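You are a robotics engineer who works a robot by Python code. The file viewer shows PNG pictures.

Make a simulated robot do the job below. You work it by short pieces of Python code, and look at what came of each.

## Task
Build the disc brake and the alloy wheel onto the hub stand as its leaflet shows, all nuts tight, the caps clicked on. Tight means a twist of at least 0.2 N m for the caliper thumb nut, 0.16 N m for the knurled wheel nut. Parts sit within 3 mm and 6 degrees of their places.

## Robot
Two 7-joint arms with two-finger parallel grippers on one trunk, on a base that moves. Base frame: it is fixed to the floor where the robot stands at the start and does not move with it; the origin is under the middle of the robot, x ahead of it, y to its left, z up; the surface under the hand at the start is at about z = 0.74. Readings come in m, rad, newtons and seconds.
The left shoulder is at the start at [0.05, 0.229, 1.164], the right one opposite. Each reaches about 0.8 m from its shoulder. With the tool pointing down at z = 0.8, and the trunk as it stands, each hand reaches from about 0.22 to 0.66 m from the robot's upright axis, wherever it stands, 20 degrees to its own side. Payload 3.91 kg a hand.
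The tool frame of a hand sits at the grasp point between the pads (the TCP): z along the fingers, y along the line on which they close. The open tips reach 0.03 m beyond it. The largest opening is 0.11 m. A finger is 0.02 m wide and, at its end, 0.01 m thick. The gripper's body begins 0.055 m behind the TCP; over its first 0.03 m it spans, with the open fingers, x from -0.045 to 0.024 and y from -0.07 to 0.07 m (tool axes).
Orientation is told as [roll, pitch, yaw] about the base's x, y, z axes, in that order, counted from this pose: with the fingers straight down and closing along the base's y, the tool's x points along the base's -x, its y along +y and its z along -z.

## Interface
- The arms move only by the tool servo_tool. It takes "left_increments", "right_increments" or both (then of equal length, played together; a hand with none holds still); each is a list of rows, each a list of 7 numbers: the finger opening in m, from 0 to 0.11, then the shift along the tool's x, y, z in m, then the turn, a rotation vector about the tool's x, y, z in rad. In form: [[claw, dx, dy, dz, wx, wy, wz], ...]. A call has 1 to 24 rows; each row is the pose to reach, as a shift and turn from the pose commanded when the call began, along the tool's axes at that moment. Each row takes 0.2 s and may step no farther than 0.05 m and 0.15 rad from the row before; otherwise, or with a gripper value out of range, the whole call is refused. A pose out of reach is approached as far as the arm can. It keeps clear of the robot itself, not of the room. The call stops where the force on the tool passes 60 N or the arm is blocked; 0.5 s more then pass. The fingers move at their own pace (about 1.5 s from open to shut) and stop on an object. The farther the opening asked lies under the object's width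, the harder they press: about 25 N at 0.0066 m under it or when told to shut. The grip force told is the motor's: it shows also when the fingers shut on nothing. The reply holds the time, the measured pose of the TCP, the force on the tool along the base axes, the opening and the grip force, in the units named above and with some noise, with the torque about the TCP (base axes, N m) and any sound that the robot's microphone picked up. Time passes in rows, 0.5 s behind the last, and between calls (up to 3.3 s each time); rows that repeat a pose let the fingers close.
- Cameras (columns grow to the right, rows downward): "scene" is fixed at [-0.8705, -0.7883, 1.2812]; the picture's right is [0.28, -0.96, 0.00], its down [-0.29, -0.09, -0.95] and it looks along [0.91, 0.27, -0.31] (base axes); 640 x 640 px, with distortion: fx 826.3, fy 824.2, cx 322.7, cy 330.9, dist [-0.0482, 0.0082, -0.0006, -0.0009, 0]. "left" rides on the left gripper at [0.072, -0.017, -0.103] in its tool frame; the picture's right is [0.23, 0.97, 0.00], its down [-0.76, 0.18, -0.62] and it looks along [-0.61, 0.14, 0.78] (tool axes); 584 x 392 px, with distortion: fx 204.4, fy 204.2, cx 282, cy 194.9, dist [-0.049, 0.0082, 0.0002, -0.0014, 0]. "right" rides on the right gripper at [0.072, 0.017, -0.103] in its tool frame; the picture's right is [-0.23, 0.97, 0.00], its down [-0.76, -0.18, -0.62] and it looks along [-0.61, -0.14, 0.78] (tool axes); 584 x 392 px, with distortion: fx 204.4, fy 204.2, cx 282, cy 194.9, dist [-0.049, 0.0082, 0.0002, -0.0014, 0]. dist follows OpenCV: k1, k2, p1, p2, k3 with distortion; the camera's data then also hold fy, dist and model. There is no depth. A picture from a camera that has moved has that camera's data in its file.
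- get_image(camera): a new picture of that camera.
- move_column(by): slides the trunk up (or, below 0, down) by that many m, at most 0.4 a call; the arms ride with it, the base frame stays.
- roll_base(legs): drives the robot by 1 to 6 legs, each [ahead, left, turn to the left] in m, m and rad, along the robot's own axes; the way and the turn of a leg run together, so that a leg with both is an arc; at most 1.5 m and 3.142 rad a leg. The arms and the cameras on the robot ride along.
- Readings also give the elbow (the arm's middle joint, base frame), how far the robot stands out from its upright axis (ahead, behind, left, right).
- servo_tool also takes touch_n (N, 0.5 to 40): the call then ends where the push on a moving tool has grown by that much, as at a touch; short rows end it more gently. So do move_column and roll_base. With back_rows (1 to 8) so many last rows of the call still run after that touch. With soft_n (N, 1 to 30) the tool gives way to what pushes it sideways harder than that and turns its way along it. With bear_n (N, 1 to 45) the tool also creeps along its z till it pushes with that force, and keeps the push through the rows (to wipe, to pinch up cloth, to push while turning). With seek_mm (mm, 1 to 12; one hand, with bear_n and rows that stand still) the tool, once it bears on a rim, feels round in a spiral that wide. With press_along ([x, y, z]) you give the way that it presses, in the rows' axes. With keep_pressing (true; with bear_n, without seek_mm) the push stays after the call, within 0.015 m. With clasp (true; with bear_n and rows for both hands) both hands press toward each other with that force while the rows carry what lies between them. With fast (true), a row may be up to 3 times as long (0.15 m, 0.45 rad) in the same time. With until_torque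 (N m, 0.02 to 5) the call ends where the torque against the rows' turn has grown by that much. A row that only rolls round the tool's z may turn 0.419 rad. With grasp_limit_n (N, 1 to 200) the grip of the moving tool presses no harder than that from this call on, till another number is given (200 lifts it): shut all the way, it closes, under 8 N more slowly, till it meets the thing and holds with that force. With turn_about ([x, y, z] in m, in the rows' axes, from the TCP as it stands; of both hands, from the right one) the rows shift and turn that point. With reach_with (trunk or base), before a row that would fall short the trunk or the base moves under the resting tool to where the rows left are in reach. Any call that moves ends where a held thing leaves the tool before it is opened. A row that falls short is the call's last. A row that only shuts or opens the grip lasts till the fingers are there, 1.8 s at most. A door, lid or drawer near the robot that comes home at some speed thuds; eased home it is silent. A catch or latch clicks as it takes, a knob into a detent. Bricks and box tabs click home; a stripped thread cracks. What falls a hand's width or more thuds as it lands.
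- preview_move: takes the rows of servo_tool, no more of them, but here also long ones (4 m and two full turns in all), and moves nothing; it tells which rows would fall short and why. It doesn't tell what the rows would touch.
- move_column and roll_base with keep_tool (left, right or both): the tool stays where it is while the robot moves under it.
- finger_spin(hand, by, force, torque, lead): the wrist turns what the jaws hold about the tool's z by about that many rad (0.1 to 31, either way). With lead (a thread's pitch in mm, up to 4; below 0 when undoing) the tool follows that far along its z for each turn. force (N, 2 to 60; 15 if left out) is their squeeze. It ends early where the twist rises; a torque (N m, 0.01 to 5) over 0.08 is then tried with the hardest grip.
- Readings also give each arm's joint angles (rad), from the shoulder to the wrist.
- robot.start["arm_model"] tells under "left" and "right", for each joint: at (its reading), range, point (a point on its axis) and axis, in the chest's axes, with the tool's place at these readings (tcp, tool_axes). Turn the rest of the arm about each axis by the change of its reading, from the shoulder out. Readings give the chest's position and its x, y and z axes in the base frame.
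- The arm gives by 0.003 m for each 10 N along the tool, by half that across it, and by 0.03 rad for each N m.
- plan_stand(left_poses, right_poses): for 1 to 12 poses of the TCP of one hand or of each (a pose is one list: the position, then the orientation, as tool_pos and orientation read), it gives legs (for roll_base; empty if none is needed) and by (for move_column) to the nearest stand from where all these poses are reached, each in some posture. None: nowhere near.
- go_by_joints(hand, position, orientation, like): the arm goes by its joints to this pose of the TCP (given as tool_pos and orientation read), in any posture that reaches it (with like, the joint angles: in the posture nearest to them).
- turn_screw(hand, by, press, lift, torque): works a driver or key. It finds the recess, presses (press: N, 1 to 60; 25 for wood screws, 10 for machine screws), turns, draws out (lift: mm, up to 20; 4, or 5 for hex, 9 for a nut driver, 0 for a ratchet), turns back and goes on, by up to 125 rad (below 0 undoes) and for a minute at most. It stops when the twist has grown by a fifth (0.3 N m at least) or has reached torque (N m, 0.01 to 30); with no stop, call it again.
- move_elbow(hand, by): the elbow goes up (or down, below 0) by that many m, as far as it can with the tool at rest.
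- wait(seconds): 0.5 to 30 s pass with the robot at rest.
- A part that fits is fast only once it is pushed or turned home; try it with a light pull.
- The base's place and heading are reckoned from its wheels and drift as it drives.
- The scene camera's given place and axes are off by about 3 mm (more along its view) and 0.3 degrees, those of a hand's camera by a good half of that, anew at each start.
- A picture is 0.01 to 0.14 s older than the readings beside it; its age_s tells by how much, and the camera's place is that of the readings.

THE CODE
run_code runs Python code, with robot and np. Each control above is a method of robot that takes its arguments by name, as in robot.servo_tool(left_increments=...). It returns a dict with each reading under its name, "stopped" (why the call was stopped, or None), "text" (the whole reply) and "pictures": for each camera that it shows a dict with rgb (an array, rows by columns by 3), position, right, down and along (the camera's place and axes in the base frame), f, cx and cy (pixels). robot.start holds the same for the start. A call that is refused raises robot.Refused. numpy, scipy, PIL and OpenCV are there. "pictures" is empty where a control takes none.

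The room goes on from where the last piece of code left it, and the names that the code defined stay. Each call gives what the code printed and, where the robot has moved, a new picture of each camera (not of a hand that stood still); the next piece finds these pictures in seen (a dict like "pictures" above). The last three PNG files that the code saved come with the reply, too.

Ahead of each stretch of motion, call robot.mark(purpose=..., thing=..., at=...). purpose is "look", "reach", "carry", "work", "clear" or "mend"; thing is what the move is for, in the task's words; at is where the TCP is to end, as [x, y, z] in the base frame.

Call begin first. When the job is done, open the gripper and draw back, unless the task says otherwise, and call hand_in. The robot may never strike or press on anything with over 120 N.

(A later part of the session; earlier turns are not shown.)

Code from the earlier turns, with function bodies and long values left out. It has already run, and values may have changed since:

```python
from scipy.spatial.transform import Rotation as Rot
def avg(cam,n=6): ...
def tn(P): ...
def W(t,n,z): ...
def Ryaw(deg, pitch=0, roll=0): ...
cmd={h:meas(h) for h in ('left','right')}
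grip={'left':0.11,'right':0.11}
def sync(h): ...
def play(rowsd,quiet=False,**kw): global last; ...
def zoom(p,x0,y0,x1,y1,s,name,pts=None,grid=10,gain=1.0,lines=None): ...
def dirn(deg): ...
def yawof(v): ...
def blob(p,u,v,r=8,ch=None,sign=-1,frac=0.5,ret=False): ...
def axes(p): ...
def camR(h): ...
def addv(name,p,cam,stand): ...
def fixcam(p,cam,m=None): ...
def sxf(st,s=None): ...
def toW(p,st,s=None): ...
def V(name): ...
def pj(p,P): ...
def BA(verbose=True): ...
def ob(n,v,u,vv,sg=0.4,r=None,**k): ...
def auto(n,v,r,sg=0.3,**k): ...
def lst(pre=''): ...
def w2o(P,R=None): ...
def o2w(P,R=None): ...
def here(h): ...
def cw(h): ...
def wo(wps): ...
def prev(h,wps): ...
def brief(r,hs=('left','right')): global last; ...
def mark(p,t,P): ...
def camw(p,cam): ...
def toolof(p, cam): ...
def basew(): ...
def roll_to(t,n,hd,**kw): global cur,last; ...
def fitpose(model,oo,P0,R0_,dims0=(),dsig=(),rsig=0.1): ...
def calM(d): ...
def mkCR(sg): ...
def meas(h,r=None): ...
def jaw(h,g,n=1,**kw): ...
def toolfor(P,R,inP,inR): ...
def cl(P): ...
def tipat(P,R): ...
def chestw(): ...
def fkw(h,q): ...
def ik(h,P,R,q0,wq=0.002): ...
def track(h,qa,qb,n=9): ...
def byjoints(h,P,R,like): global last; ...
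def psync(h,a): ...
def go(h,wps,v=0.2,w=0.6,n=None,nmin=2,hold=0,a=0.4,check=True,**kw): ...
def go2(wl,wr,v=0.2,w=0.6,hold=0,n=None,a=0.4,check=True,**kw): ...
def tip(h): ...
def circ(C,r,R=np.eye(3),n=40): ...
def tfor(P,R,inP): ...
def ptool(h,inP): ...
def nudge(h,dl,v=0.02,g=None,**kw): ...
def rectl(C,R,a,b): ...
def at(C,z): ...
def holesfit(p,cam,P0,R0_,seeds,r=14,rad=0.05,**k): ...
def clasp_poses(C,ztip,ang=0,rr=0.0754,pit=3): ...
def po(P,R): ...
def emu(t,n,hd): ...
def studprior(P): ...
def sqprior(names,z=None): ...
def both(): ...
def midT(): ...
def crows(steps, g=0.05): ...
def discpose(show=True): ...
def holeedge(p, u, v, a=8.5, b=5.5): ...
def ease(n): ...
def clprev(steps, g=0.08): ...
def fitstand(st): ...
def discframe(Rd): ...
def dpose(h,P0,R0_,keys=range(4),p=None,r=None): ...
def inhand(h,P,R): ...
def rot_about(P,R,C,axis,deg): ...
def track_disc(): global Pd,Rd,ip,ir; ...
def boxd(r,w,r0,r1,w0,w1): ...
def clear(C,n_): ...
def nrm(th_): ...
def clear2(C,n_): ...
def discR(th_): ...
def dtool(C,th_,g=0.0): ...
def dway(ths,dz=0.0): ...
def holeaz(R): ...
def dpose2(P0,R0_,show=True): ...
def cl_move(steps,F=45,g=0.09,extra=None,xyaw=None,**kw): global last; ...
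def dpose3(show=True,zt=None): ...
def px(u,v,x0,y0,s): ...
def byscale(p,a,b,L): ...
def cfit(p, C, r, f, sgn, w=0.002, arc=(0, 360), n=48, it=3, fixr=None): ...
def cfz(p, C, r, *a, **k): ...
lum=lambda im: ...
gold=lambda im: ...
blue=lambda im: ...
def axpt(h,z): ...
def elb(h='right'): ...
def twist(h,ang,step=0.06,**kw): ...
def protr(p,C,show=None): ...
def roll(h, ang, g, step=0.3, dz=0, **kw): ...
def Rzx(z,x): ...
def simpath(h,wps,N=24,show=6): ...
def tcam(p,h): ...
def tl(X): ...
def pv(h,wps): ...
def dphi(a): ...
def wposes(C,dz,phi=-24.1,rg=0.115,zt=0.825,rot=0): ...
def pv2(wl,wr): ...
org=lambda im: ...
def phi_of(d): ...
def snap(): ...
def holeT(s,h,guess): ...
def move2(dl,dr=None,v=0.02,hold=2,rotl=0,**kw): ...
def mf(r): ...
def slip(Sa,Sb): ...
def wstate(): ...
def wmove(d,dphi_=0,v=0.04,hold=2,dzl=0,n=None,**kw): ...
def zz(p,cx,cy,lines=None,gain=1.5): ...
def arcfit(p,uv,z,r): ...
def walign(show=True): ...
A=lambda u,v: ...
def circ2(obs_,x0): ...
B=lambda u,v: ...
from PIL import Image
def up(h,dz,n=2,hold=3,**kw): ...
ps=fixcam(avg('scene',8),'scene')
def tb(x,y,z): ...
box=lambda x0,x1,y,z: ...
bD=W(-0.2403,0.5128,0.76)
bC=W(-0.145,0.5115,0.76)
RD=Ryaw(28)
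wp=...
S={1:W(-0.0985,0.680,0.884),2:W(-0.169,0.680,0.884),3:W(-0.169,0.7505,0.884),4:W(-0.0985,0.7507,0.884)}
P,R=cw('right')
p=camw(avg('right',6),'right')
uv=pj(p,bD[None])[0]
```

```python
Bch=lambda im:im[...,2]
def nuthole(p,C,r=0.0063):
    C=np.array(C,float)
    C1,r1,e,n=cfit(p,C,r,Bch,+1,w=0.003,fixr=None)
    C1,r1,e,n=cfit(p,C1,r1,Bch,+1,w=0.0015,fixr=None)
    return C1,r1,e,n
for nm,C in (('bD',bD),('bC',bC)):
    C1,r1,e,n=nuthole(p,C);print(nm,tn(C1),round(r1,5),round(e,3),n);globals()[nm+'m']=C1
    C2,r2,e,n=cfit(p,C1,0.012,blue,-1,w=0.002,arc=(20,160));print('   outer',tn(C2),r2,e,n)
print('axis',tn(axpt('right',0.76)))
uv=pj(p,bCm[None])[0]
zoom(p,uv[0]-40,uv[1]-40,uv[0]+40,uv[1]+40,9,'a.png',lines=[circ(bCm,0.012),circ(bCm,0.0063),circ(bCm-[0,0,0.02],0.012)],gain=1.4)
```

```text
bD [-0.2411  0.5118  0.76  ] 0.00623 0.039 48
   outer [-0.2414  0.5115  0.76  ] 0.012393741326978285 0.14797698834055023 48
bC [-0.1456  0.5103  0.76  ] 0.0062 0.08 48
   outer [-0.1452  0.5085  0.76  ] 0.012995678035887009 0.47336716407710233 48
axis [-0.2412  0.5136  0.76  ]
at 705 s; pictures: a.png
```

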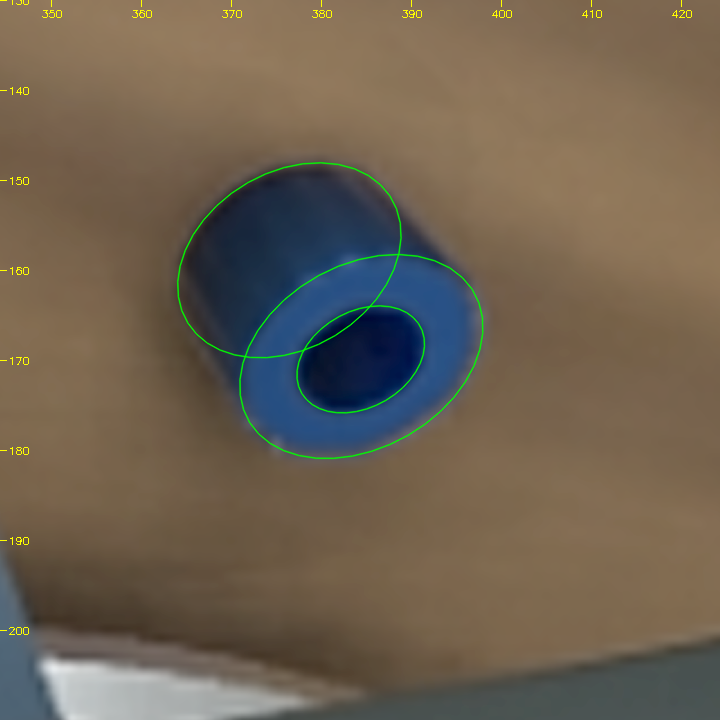

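```python
def tipz(h): P,R=here(h);return (P+0.0295*R[:,2])[2]
d=bDm-axpt('right',0.76);d[2]=0.747-tipz('right')
r=nudge('right',[np.array([d[0],d[1],d[2]*0.5]),d],v=0.07)
p=camw(avg('right',6),'right')
C1,r1,e,n=nuthole(p,bDm);print(tn(C1),r1,e,n,'axis',tn(axpt('right',0.76)),tipz('right'))
P,R=here('right');print('in tool',np.round(R.T@(C1-P),4))
uv=pj(p,C1[None])[0]
zoom(p,uv[0]-50,uv[1]-45,uv[0]+50,uv[1]+45,9,'a.png',lines=[circ(C1,0.012),circ(C1,0.0062)],gain=1.4)
```

```text
right tnz [-0.2384  0.5107  0.7767] rpy [ 0.  -0.1 28. ] err mm [ 1.7 -0.3  0.8] F [-0.1  0.2  1. ] T [-0.01  0.   -0.01] w 0.0357 0.2
  > right joints allow a turn about the tool's z of: [2.443, -3.491]
  > stops so far: 1
[-0.2382  0.5137  0.76  ] 0.006293736949087381 0.06977138362941052 48 axis [-0.2387  0.5113  0.76  ] 0.7471715916905401
in tool [-0.0027 -0.0012  0.0167]
at 707 s; pictures: scene, right, a.png
```

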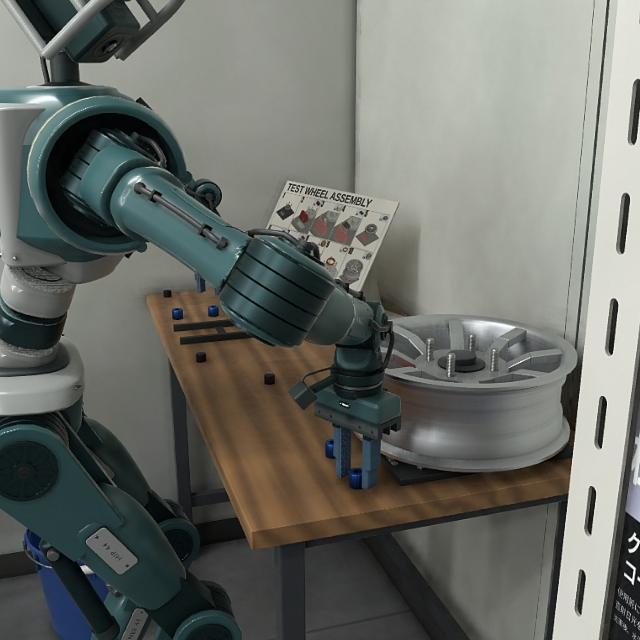

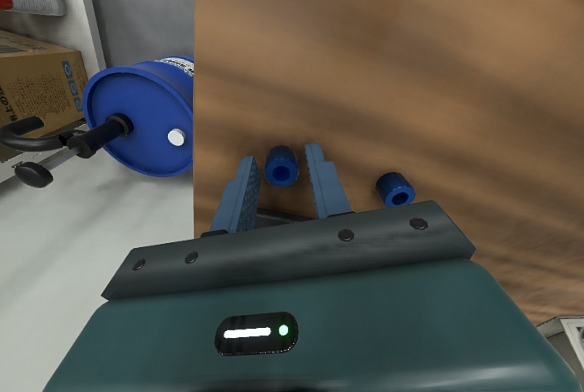

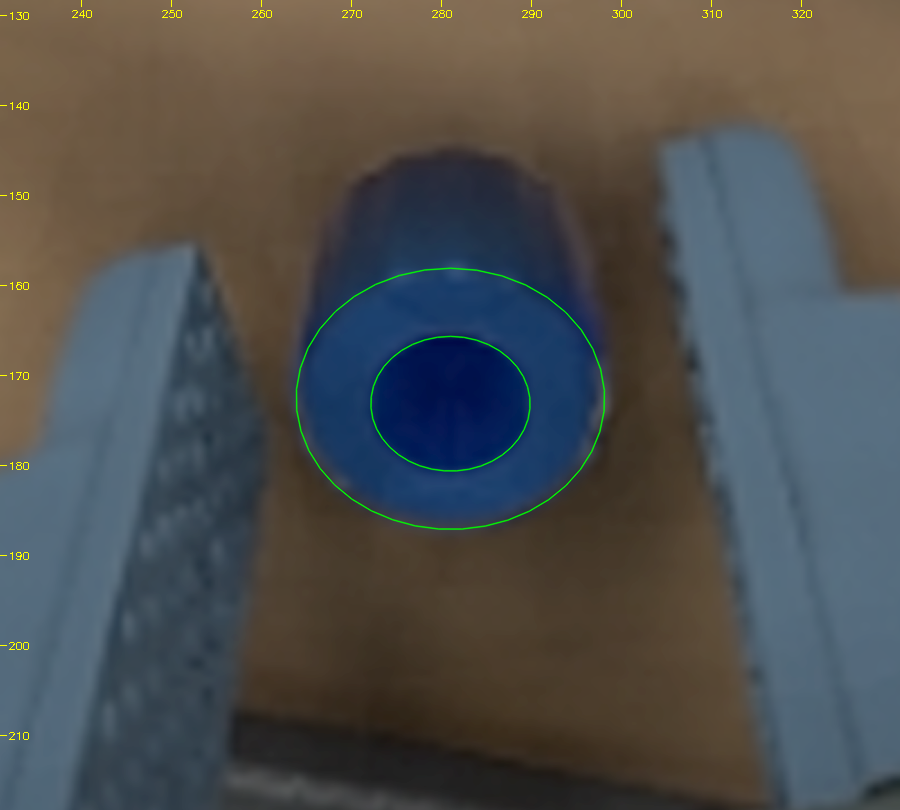

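```python
P,R=here('right');dd=R@np.array([-0.0019,-0.0005,0]);
GN=0.0195
r=nudge('right',[dd],v=0.02,g=0.030,quiet=True)
r=jaw('right',GN,2)
p=camw(avg('right',6),'right')
C1,r1,e,n=nuthole(p,C1);print(tn(C1),r1,e,n,'axis',tn(axpt('right',0.76)),tipz('right'))
P,R=here('right');nutT=R.T@(C1-P);print('in tool',np.round(nutT,4))
uv=pj(p,C1[None])[0]
zoom(p,uv[0]-50,uv[1]-45,uv[0]+50,uv[1]+45,9,'a.png',lines=[circ(C1,0.012),circ(C1,0.0062)],gain=1.4)
```

```text
right tnz [-0.2394  0.5116  0.7779] rpy [ 0.1 -0.1 28.1] err mm [ 0.3 -1.3  2. ] F [-0.7  0.9 -0.2] T [-0.01 -0.03 -0.03] w 0.0243 14.5
  > left_mean force: [-0.14, -0.04, -0.01]
  > right_mean force: [-0.05, 0.19, 0.29]
  > right joints allow a turn about the tool's z of: [2.443, -3.491]
  > stops so far: 1
[-0.2398  0.5122  0.76  ] 0.0063068424380608645 0.11919654689710205 48 axis [-0.2396  0.5122  0.76  ] 0.7484115742383457
in tool [-0.0004 -0.0007  0.0179]
at 709 s; pictures: scene, right, a.png
```

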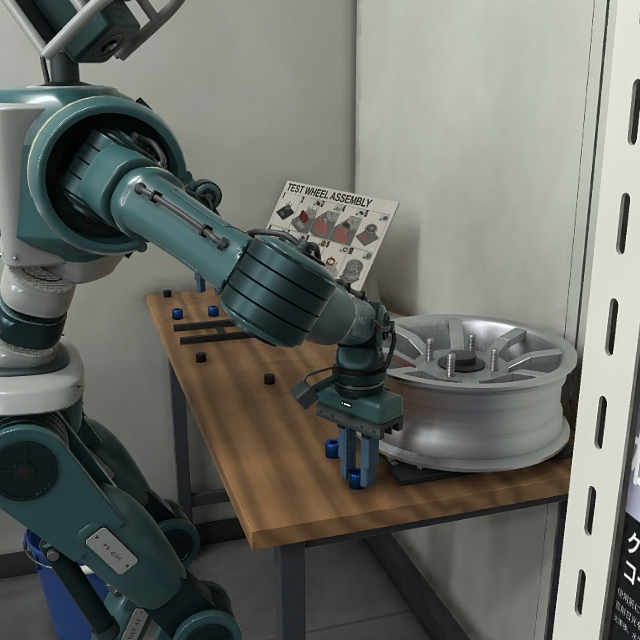

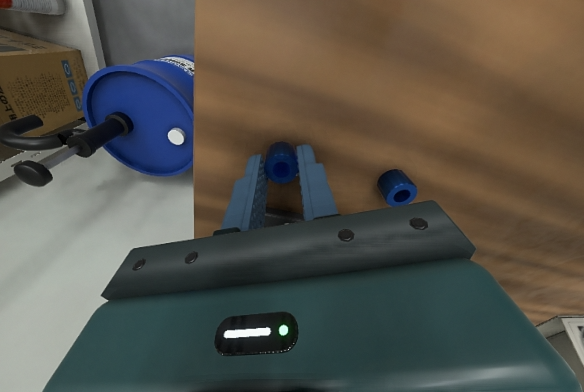

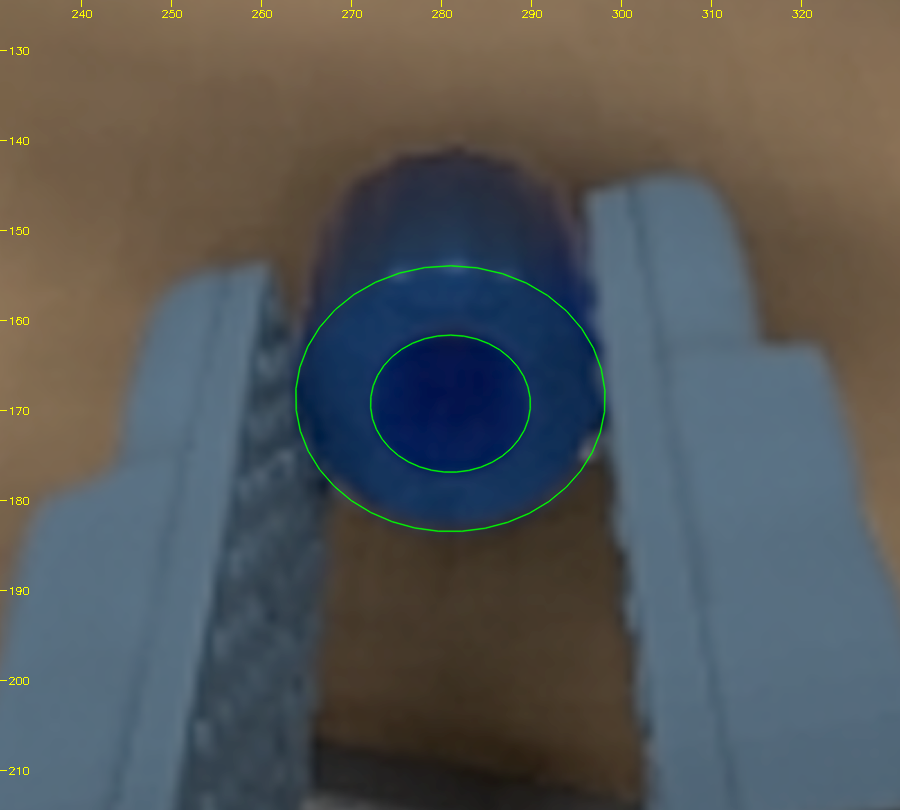

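```python
def nutpose(Pb,R,nT,hgt=0.020):
    # TCP so that the nut's bottom centre lies at Pb (nut upright), nT = top centre in tool
    return Pb+np.array([0,0,hgt])-R@nT
Rs=Ryaw(170)
P,R=cw('right')
wp=[(P+[0,0,0.07],R,GN),(nutpose(W(-0.232,0.528,0.912),Ryaw(55),nutT),Ryaw(55),GN),(nutpose(W(-0.20,0.64,0.925),Ryaw(115),nutT),Ryaw(115),GN),(nutpose(S[3]+[0,0,0.036],Rs,nutT),Rs,GN),(nutpose(S[3]+[0,0,0.010],Rs,nutT),Rs,GN)]
mark('carry','knurled wheel nut',nutpose(S[3]-[0,0,0.027],Rs,nutT))
r=go('right',wp,v=0.10,w=0.7)
p=camw(avg('right',8),'right');p_s3=p
Cn=ptool('right',nutT);print(tn(Cn))
uv=pj(p,Cn[None])[0]
zoom(p,150,40,420,260,4,'a.png',lines=[circ(Cn,0.012),circ(Cn,0.0062)]+[circ(S[k],0.005) for k in S]+[circ(S[k]-[0,0,0.0315],0.006) for k in S],gain=1.2)
```

```text
right tnz [-0.1702  0.7508  0.9333] rpy [ -0.1   0.2 170. ] err mm [-0.5  0.   1.4] F [ 0.1 -0.2  0.1] T [0.02 0.01 0.03] w 0.0243 15.1
  > right joints allow a turn about the tool's z of: [5.411, -0.524]
  > stops so far: 1
[-0.1695  0.7506  0.9154]
at 715 s; pictures: scene, right, a.png
```

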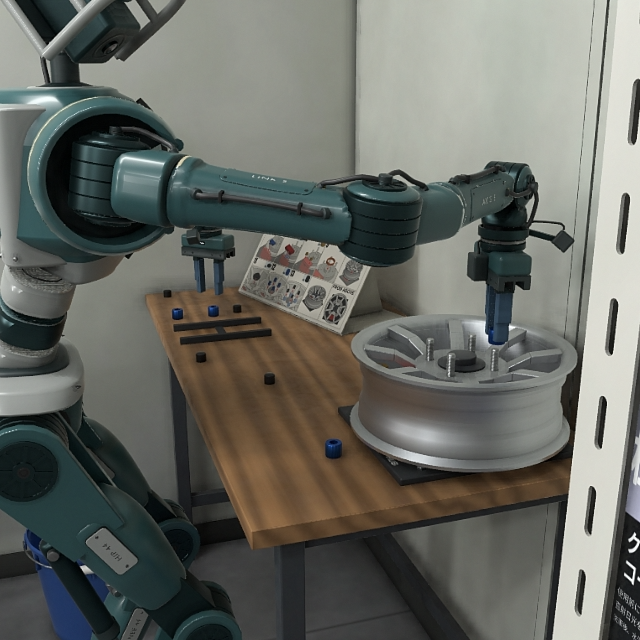

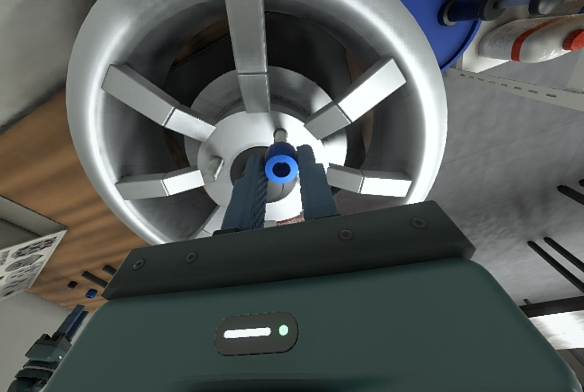

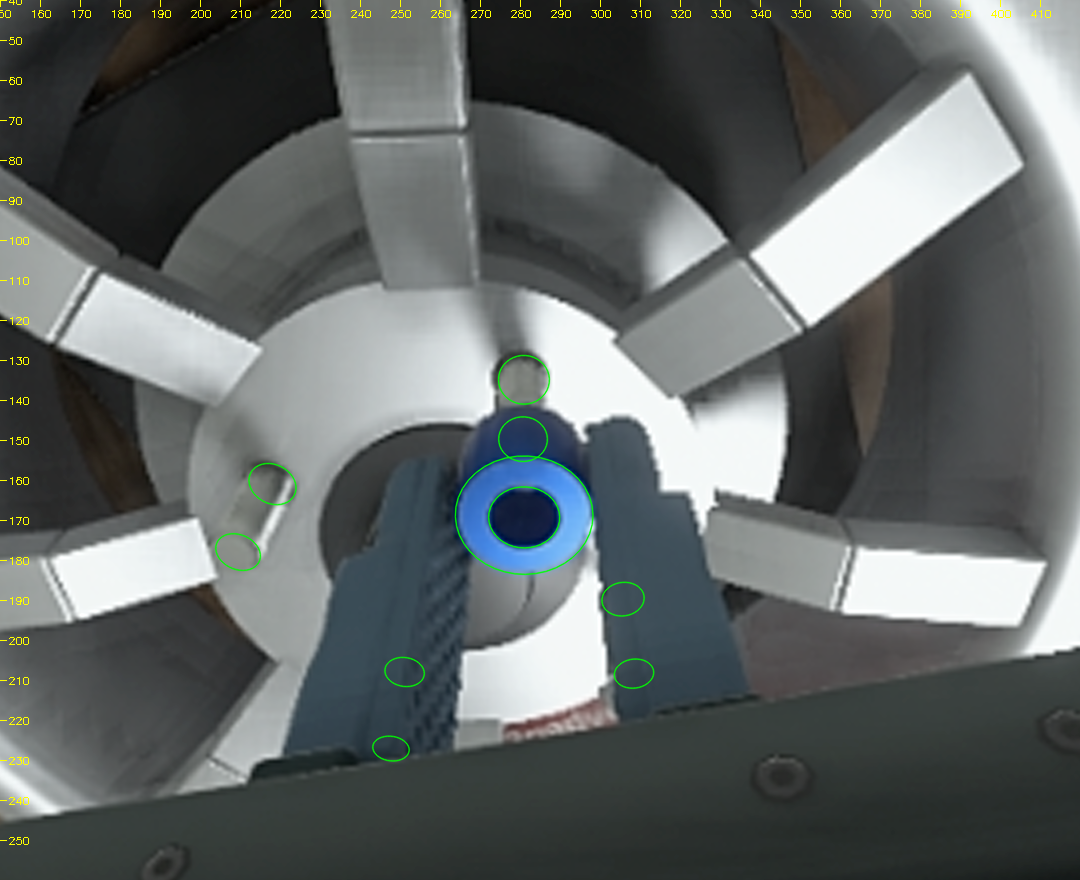

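```python
L=[circ(Cn,0.012),circ(Cn,0.0062),circ(Cn-[0,0,0.02],0.012)]+[circ(S[k],0.005) for k in S]+[circ(S[k]-[0,0,0.0315],0.006) for k in S]
a=zoom(p,255,118,305,188,11,None,lines=L,gain=1.0);b=zoom(p,190,130,240,200,11,None,lines=L,gain=0.8)
Image.fromarray(np.hstack([a,b])).save('a.png')
C1,r1,e,n=nuthole(p,Cn);print(tn(C1),r1,e,n)
zoom(ps:=fixcam(avg('scene',6),'scene'),465,300,525,385,10,'b.png',lines=[circ(Cn,0.012),circ(Cn-[0,0,0.02],0.012)]+[circ(S[k],0.005) for k in S],gain=1.4);
```

```text
[-0.1695  0.7506  0.9154] 0.006293852757582496 0.04039246668308474 48
at 715 s; pictures: a.png, b.png
```

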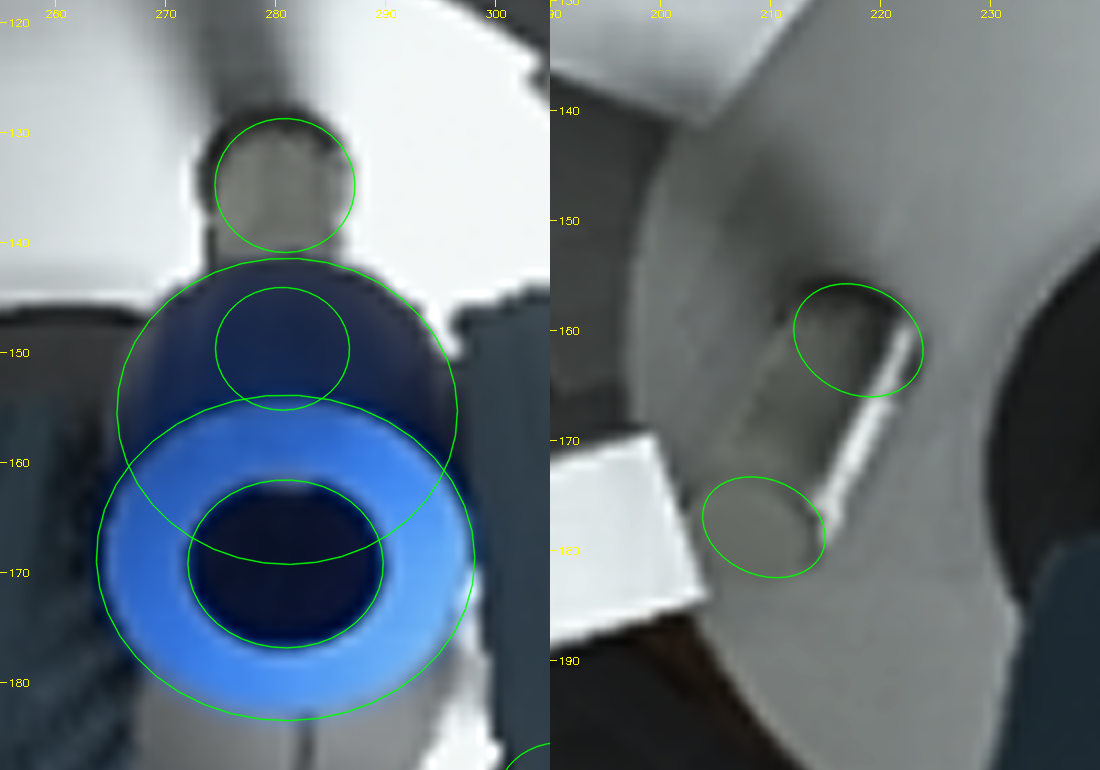

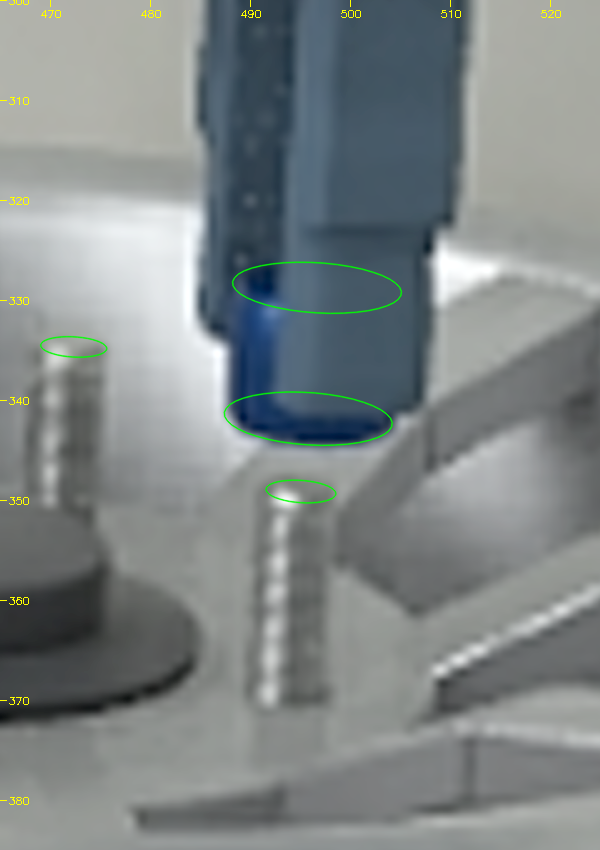

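```python
d=W(0.0010,-0.0005,0)-W(0,0,0)
r=nudge('right',[d+[0,0,-0.006],d+[0,0,-0.043]],v=0.025,touch_n=3)
print('nut bottom',tn(ptool('right',nutT))-[0,0,0.02])
```

```text
right tnz [-0.1688  0.7502  0.8955] rpy [ -0.2   0.3 170.1] err mm [0. 0. 0.] F [ 1.  -0.5  0.9] T [-0.04 -0.    0.02] w 0.0243 15.0
  > right joints allow a turn about the tool's z of: [5.411, -0.524]
  > stops so far: 1
  > stopped in row 10 (right hand): the force on the tool changed by as much as was asked; the commanded pose now lies on the row's line, as far along as the tool got
STOPPED stopped in row 10 (right hand): the force on the tool changed by as much as was asked; the commanded pose now lies on the row's line, as far along as the tool got
nut bottom [-0.168   0.7501  0.8576]
at 718 s; pictures: scene, right
```

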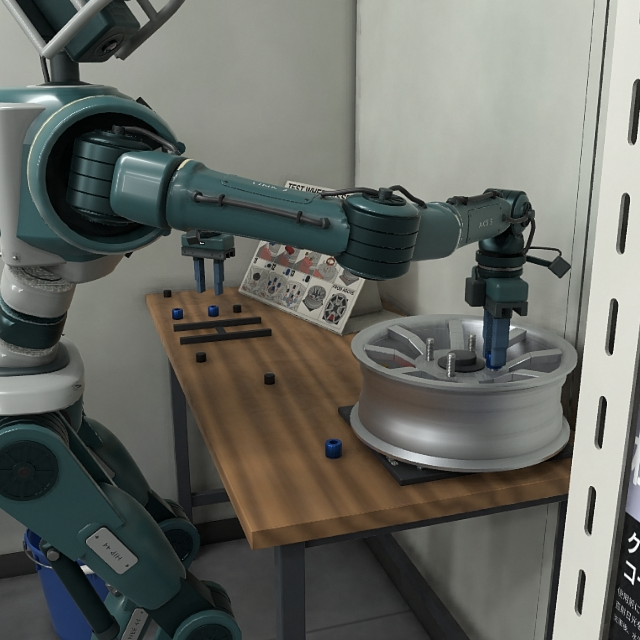

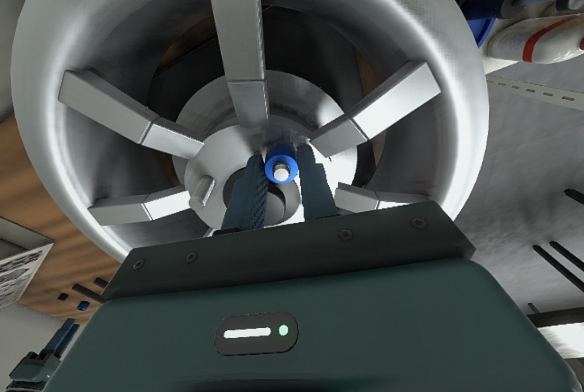

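```python
mark('work','knurled wheel nut',here('right')[0]-[0,0,0.003])
z0=here('right')[0][2]
r=roll('right',4.8,GN,step=0.35,bear_n=3)
print('dz',here('right')[0][2]-z0,'nut bottom',tn(ptool('right',nutT))-[0,0,0.02])
p=camw(avg('right',6),'right');Cn=ptool('right',nutT);C1,r1,e,n=cfit(p,Cn,0.012,blue,-1,w=0.002,fixr=0.0118);print(tn(Cn),tn(C1))
zoom(p,230,120,330,220,9,'a.png',lines=[circ(Cn,0.012),circ(Cn-[0,0,0.02],0.012)],gain=1.2);
```

```text
right tnz [-0.1688  0.751   0.8938] rpy [   0.3   -0.  -105.2] err mm [0. 0. 0.] F [-1.6  2.4  2.5] T [ 0.02 -0.01  0.04] w 0.0243 15.0
  > right joints allow a turn about the tool's z of: [0.698, -5.411]
  > stops so far: 1
dz -0.0017535397073411563 nut bottom [-0.169   0.7503  0.8559]
[-0.169   0.7503  0.8759] [-0.1673  0.7506  0.8759]
at 721 s; pictures: scene, right, a.png
```

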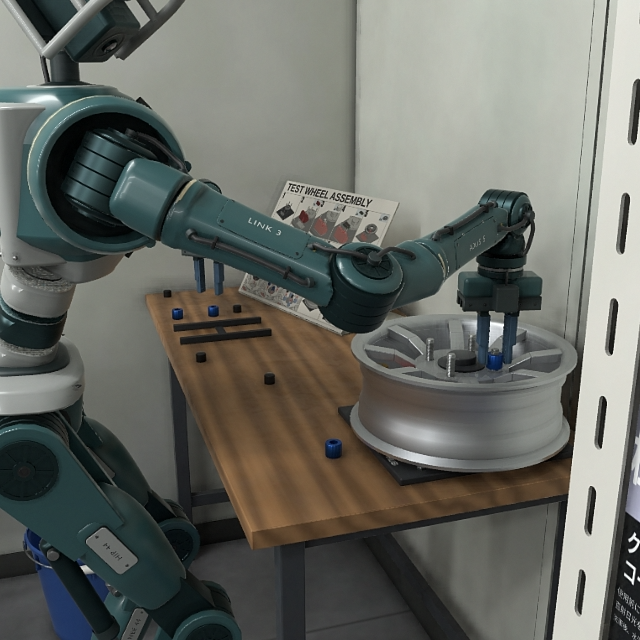

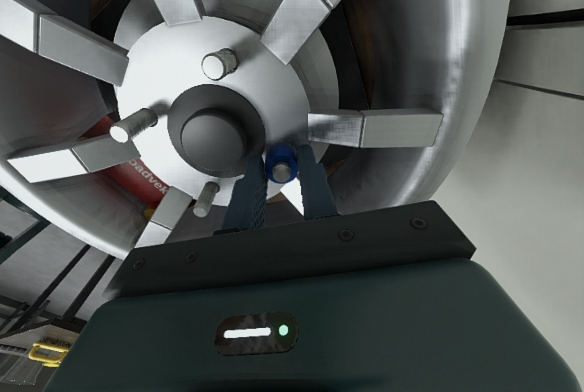

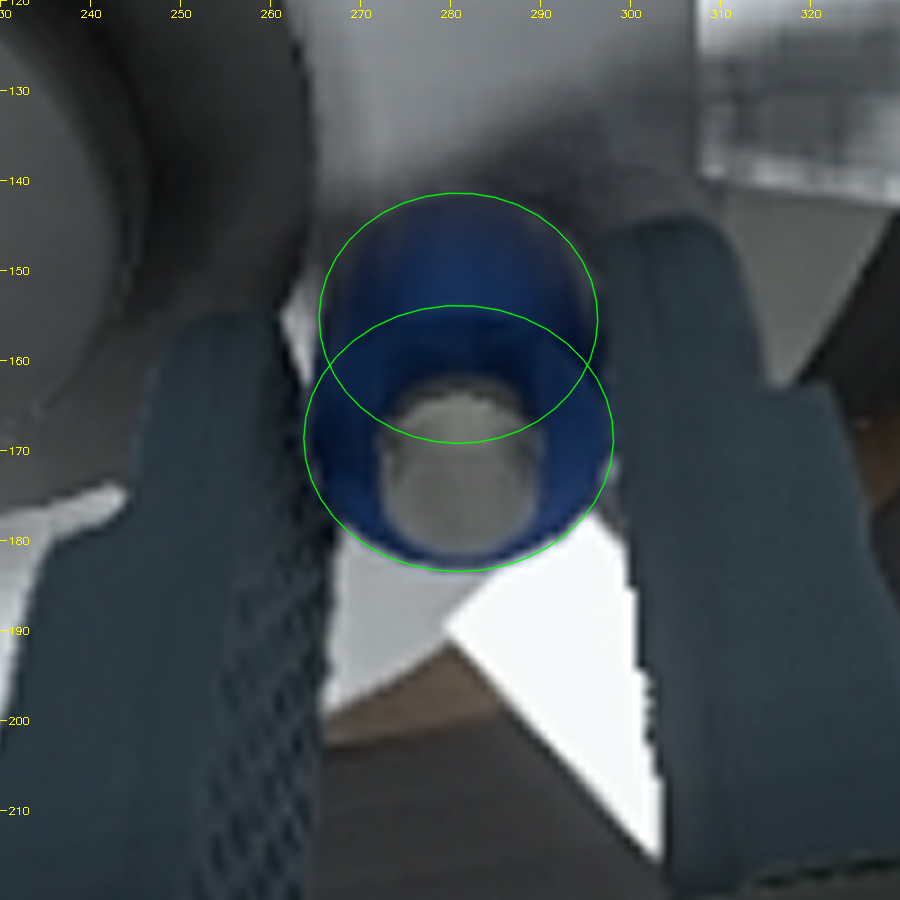

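```python
GO=0.032
r=jaw('right',GO,1,quiet=True);sync('right');print('tips',tipz('right'))
dzu=0.8678-tipz('right')
P,R=cmd['right'];n=12
rows=[(P+np.array([0,0,dzu])*min(1,i/1),R@Rot.from_rotvec([0,0,-4.6*(i-1)/n]).as_matrix(),GO) for i in range(1,n+2)]
r=play({'right':rows})
p=camw(avg('right',6),'right');Cn=axpt('right',0.8762);print('axis',tn(Cn),'tips',tipz('right'))
zoom(p,230,120,330,220,9,'a.png',lines=[circ(Cn,0.012),circ(Cn-[0,0,0.02],0.012),circ(axpt('right',0.884),0.005)],gain=1.2);
```

```text
tips 0.861835290578028
right tnz [-0.1683  0.7513  0.8979] rpy [ -0.2   0.1 159. ] err mm [1.2 0.6 0.6] F [-0.1  0.1  0.1] T [-0.02 -0.03  0.02] w 0.032 0.1
  > right joints allow a turn about the tool's z of: [5.411, -0.873]
  > stops so far: 1
axis [-0.1676  0.7512  0.8762] tips 0.8683911316936485
at 724 s; pictures: scene, right, a.png
```

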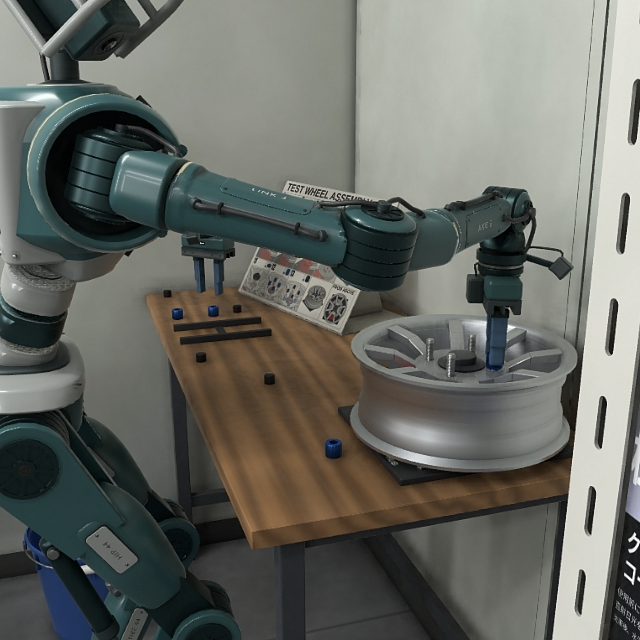

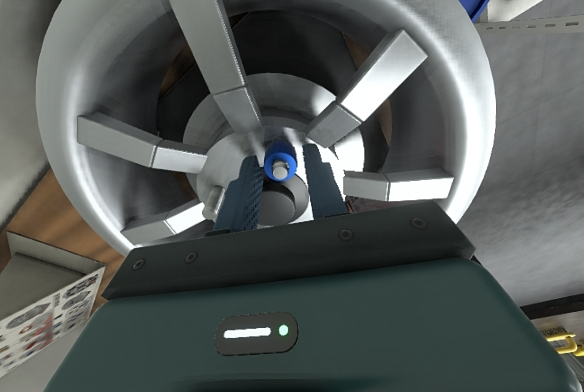

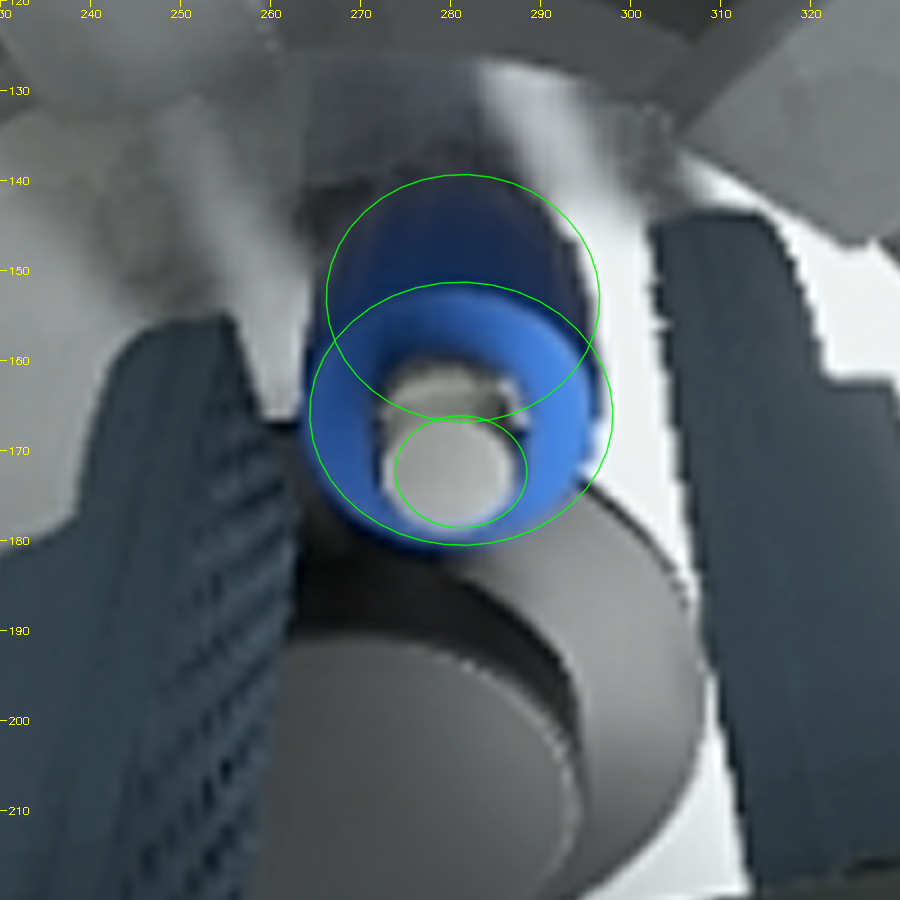

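```python
def spin(h,by=24,force=15,torque=0.21,lead=1.5):
    r=robot.finger_spin(hand=h,by=by,force=force,torque=torque,lead=lead);sync(h);grip[h]=r[h+'_grip_width'];brief(r,(h,));print('tips',round(tipz(h),4),'clock',r['clock']);return r
r=spin('right')
p=camw(avg('right',6),'right');Cn=axpt('right',0.8725)
zoom(p,230,120,330,220,9,'a.png',lines=[circ(Cn,0.012),circ(Cn-[0,0,0.02],0.012),circ(axpt('right',0.884),0.005)],gain=1.2);
```

```text
right tnz [-0.1674  0.7527  0.8992] rpy [  -0.4   -0.5 -160.9] err mm [0. 0. 0.] F [ 0.1 -0.2  0.1] T [-0.02  0.03  0.03] w 0.0576 0.0
  > left_mean force: [0.35, 0.0, -0.19]
  > right_mean force: [0.0, 0.07, 0.09]
  > stops so far: 1
  > fingers rolled: 14.573
  > strokes: 7
tips 0.8697 clock 783.0
at 783 s; pictures: scene, right, a.png
```

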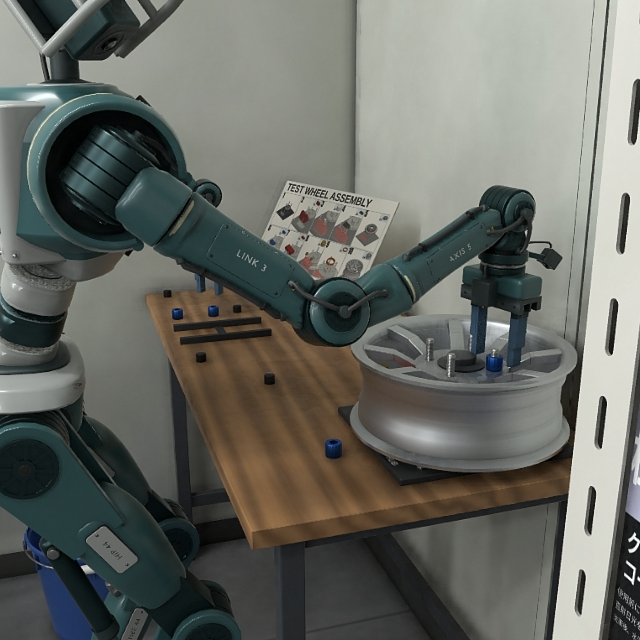

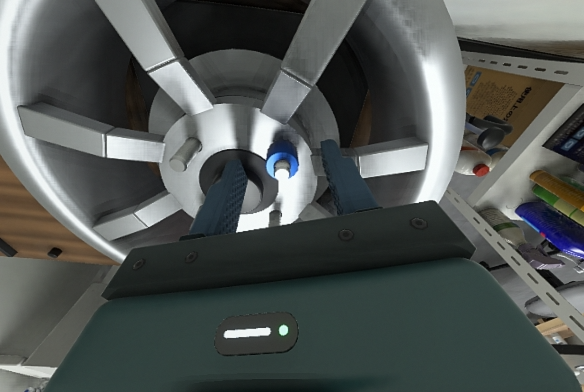

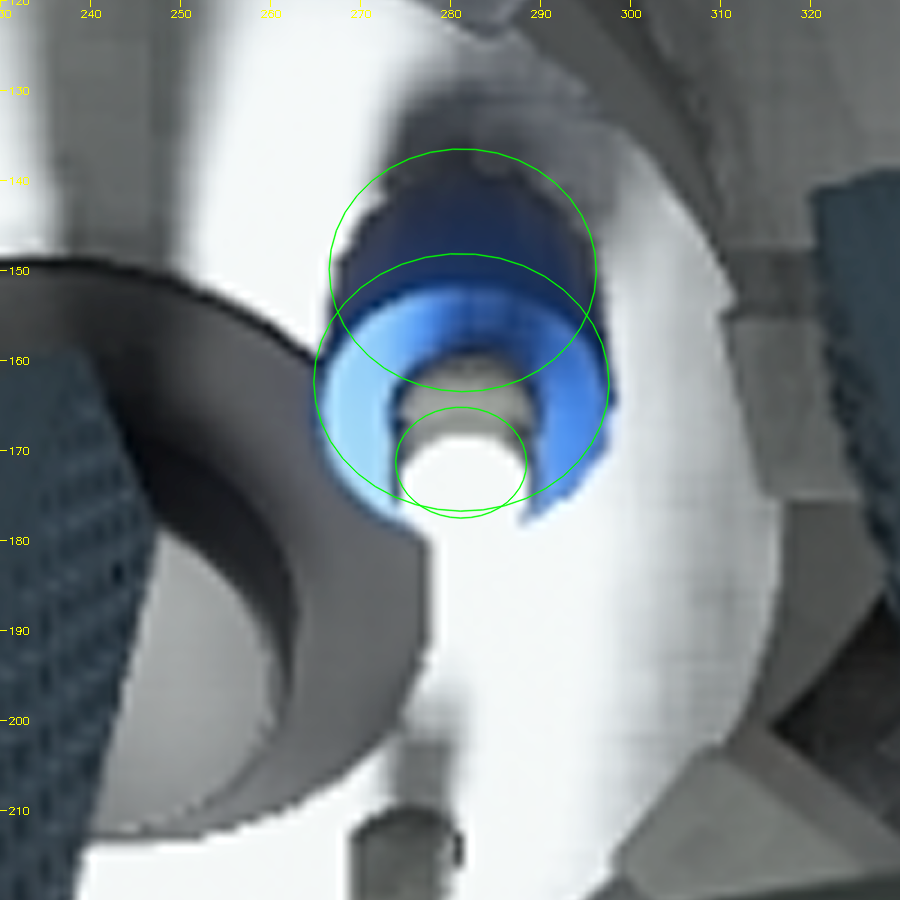

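```python
print(r['text']);print(tn(o2w(np.array(r['right_elbow']),np.eye(3))[0]))
ps=fixcam(avg('scene',8),'scene')
Sx=W(-0.169,0.7505,0)
zoom(ps,420,320,540,390,9,'b.png',lines=[circ(Sx+[0,0,0.8725],0.012),circ(Sx+[0,0,0.8525],0.012),circ(S[3],0.005)],gain=1.4);
```

```text
clock: 783.0
left_tool_pos: [0.758, -0.0441, 0.8231]
left_orientation: [-0.004, -0.001, -0.162]
left_force: [-0.2, -0.1, 0.4]
left_mean force: [0.35, 0.0, -0.19]
left_torque: [0.04, -0.03, 0.03]
left_grip_width: 0.0361
left_gripper_force: 0.0
left_joint angles: [1.342, 1.531, -1.806, 1.592, -1.59, 1.103, -2.346]
left_elbow: [0.5853, 0.1661, 1.15]
right_tool_pos: [0.2899, -0.7124, 0.8991]
right_orientation: [-0.007, -0.009, 2.515]
right_force: [0.0, 0.2, 0.1]
right_mean force: [0.0, 0.07, 0.09]
right_torque: [0.0, -0.04, 0.03]
right_grip_width: 0.0576
right_gripper_force: 0.0
right_joint angles: [0.887, 0.176, -0.227, 1.154, 0.321, -2.012, 3.023]
right_elbow: [0.0901, -0.5194, 0.9809]
trunk travel left (down, up): [-0.38, 0.123]
robot x, y, heading: [0.1171, -0.1098, -0.89]
stands out: [0.678, 0.295, 0.598, 0.335]
chest position: [0.1179, -0.1109, 1.1593]
chest axes: [[0.6276, -0.7786, 0.0], [0.7786, 0.6276, 0.0], [0.0, 0.0, 1.0]]
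stops so far: 1
fingers rolled: 14.573
strokes: 7
[-0.2203  0.4796  0.9809]
at 783 s; pictures: b.png
```

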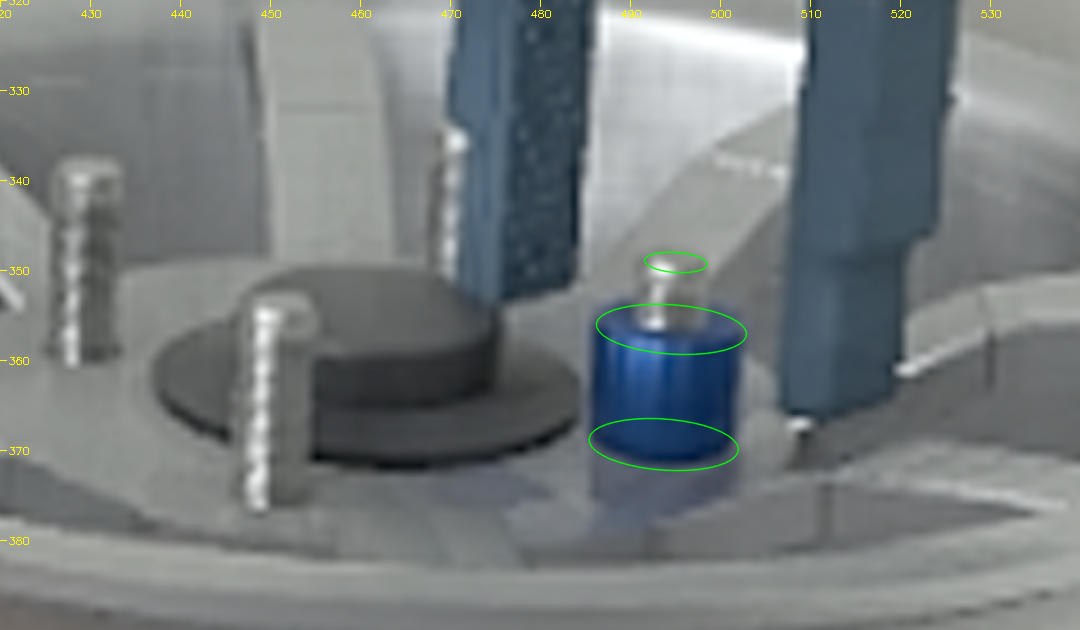

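```python
P,R=here('right');g=grip['right']/2
fing=lambda s:[P+R@np.array([x,s*y,0.0295]) for x,y in ((-0.01,g),(0.01,g),(0.01,g+0.01),(-0.01,g+0.01),(-0.01,g))]
zoom(ps,440,320,540,390,10,'b.png',lines=[fing(1),fing(-1),circ(W(-0.1338,0.7155,0.866),0.021)],gain=1.4);
p=camw(avg('right',8),'right')
Cn=W(-0.169,0.7505,0.8725)
C1,r1,e,n=cfit(p,Cn,0.012,Bch,-1,w=0.003,arc=(0,360));print(tn(C1),r1,e,n,tn(axpt('right',0.8725)))
zoom(p,150,100,350,240,5,'a.png',lines=[circ(Cn,0.012),circ(Cn-[0,0,0.02],0.012)]+[circ(S[k],0.005) for k in S]+[circ(W(-0.1338,0.7155,0.866),0.021),circ(W(-0.1338,0.7155,0.855),0.0353)],gain=1.0);
```

```text
[-0.1671  0.7496  0.8725] 0.011404752183193752 0.2143517508205236 47 [-0.1669  0.7518  0.8725]
at 783 s; pictures: b.png, a.png
```

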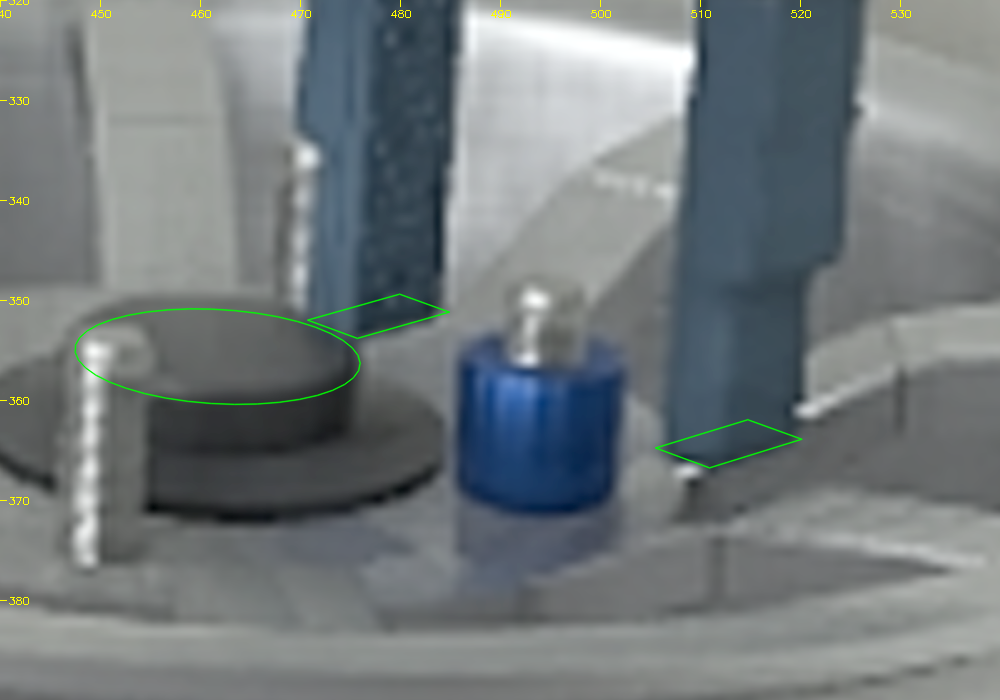

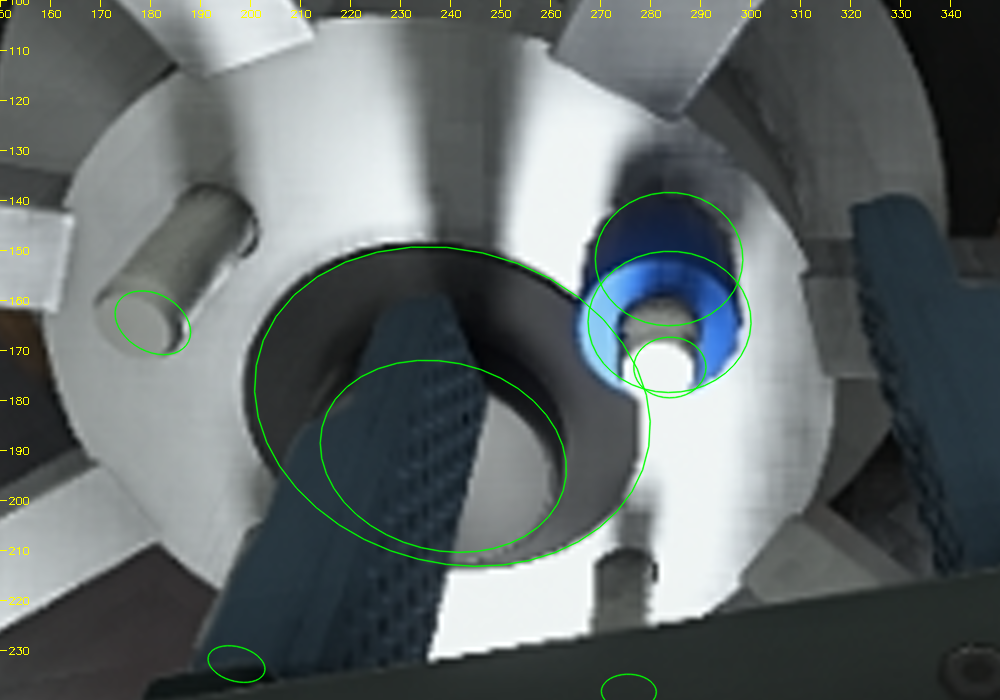

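```python
d=W(-0.0002,-0.0017,0)-W(0,0,0)
r=nudge('right',[d],v=0.02,g=0.029,quiet=True);r=jaw('right',0.029,2,quiet=True);print(r['right_grip_width'])
r=nudge('right',[np.array([0,0,0.8640-tipz('right')])],v=0.015,g=0.029,touch_n=4)
print(tipz('right'))
p=camw(avg('right',6),'right');Cn=axpt('right',0.8725)
zoom(p,230,120,330,220,9,'a.png',lines=[circ(Cn,0.012),circ(Cn-[0,0,0.02],0.012),circ(axpt('right',0.884),0.005)],gain=1.2);
```

```text
0.0285
right tnz [-0.1683  0.752   0.8939] rpy [  -0.3   -0.6 -161. ] err mm [-0.7  1.  -3.7] F [ 0.1 -0.2  0.9] T [ 0.01  0.02 -0.01] w 0.0285 0.0
  > right joints allow a turn about the tool's z of: [0.0, -6.283]
  > stops so far: 1
0.8644468376757418
at 786 s; pictures: scene, right, a.png
```

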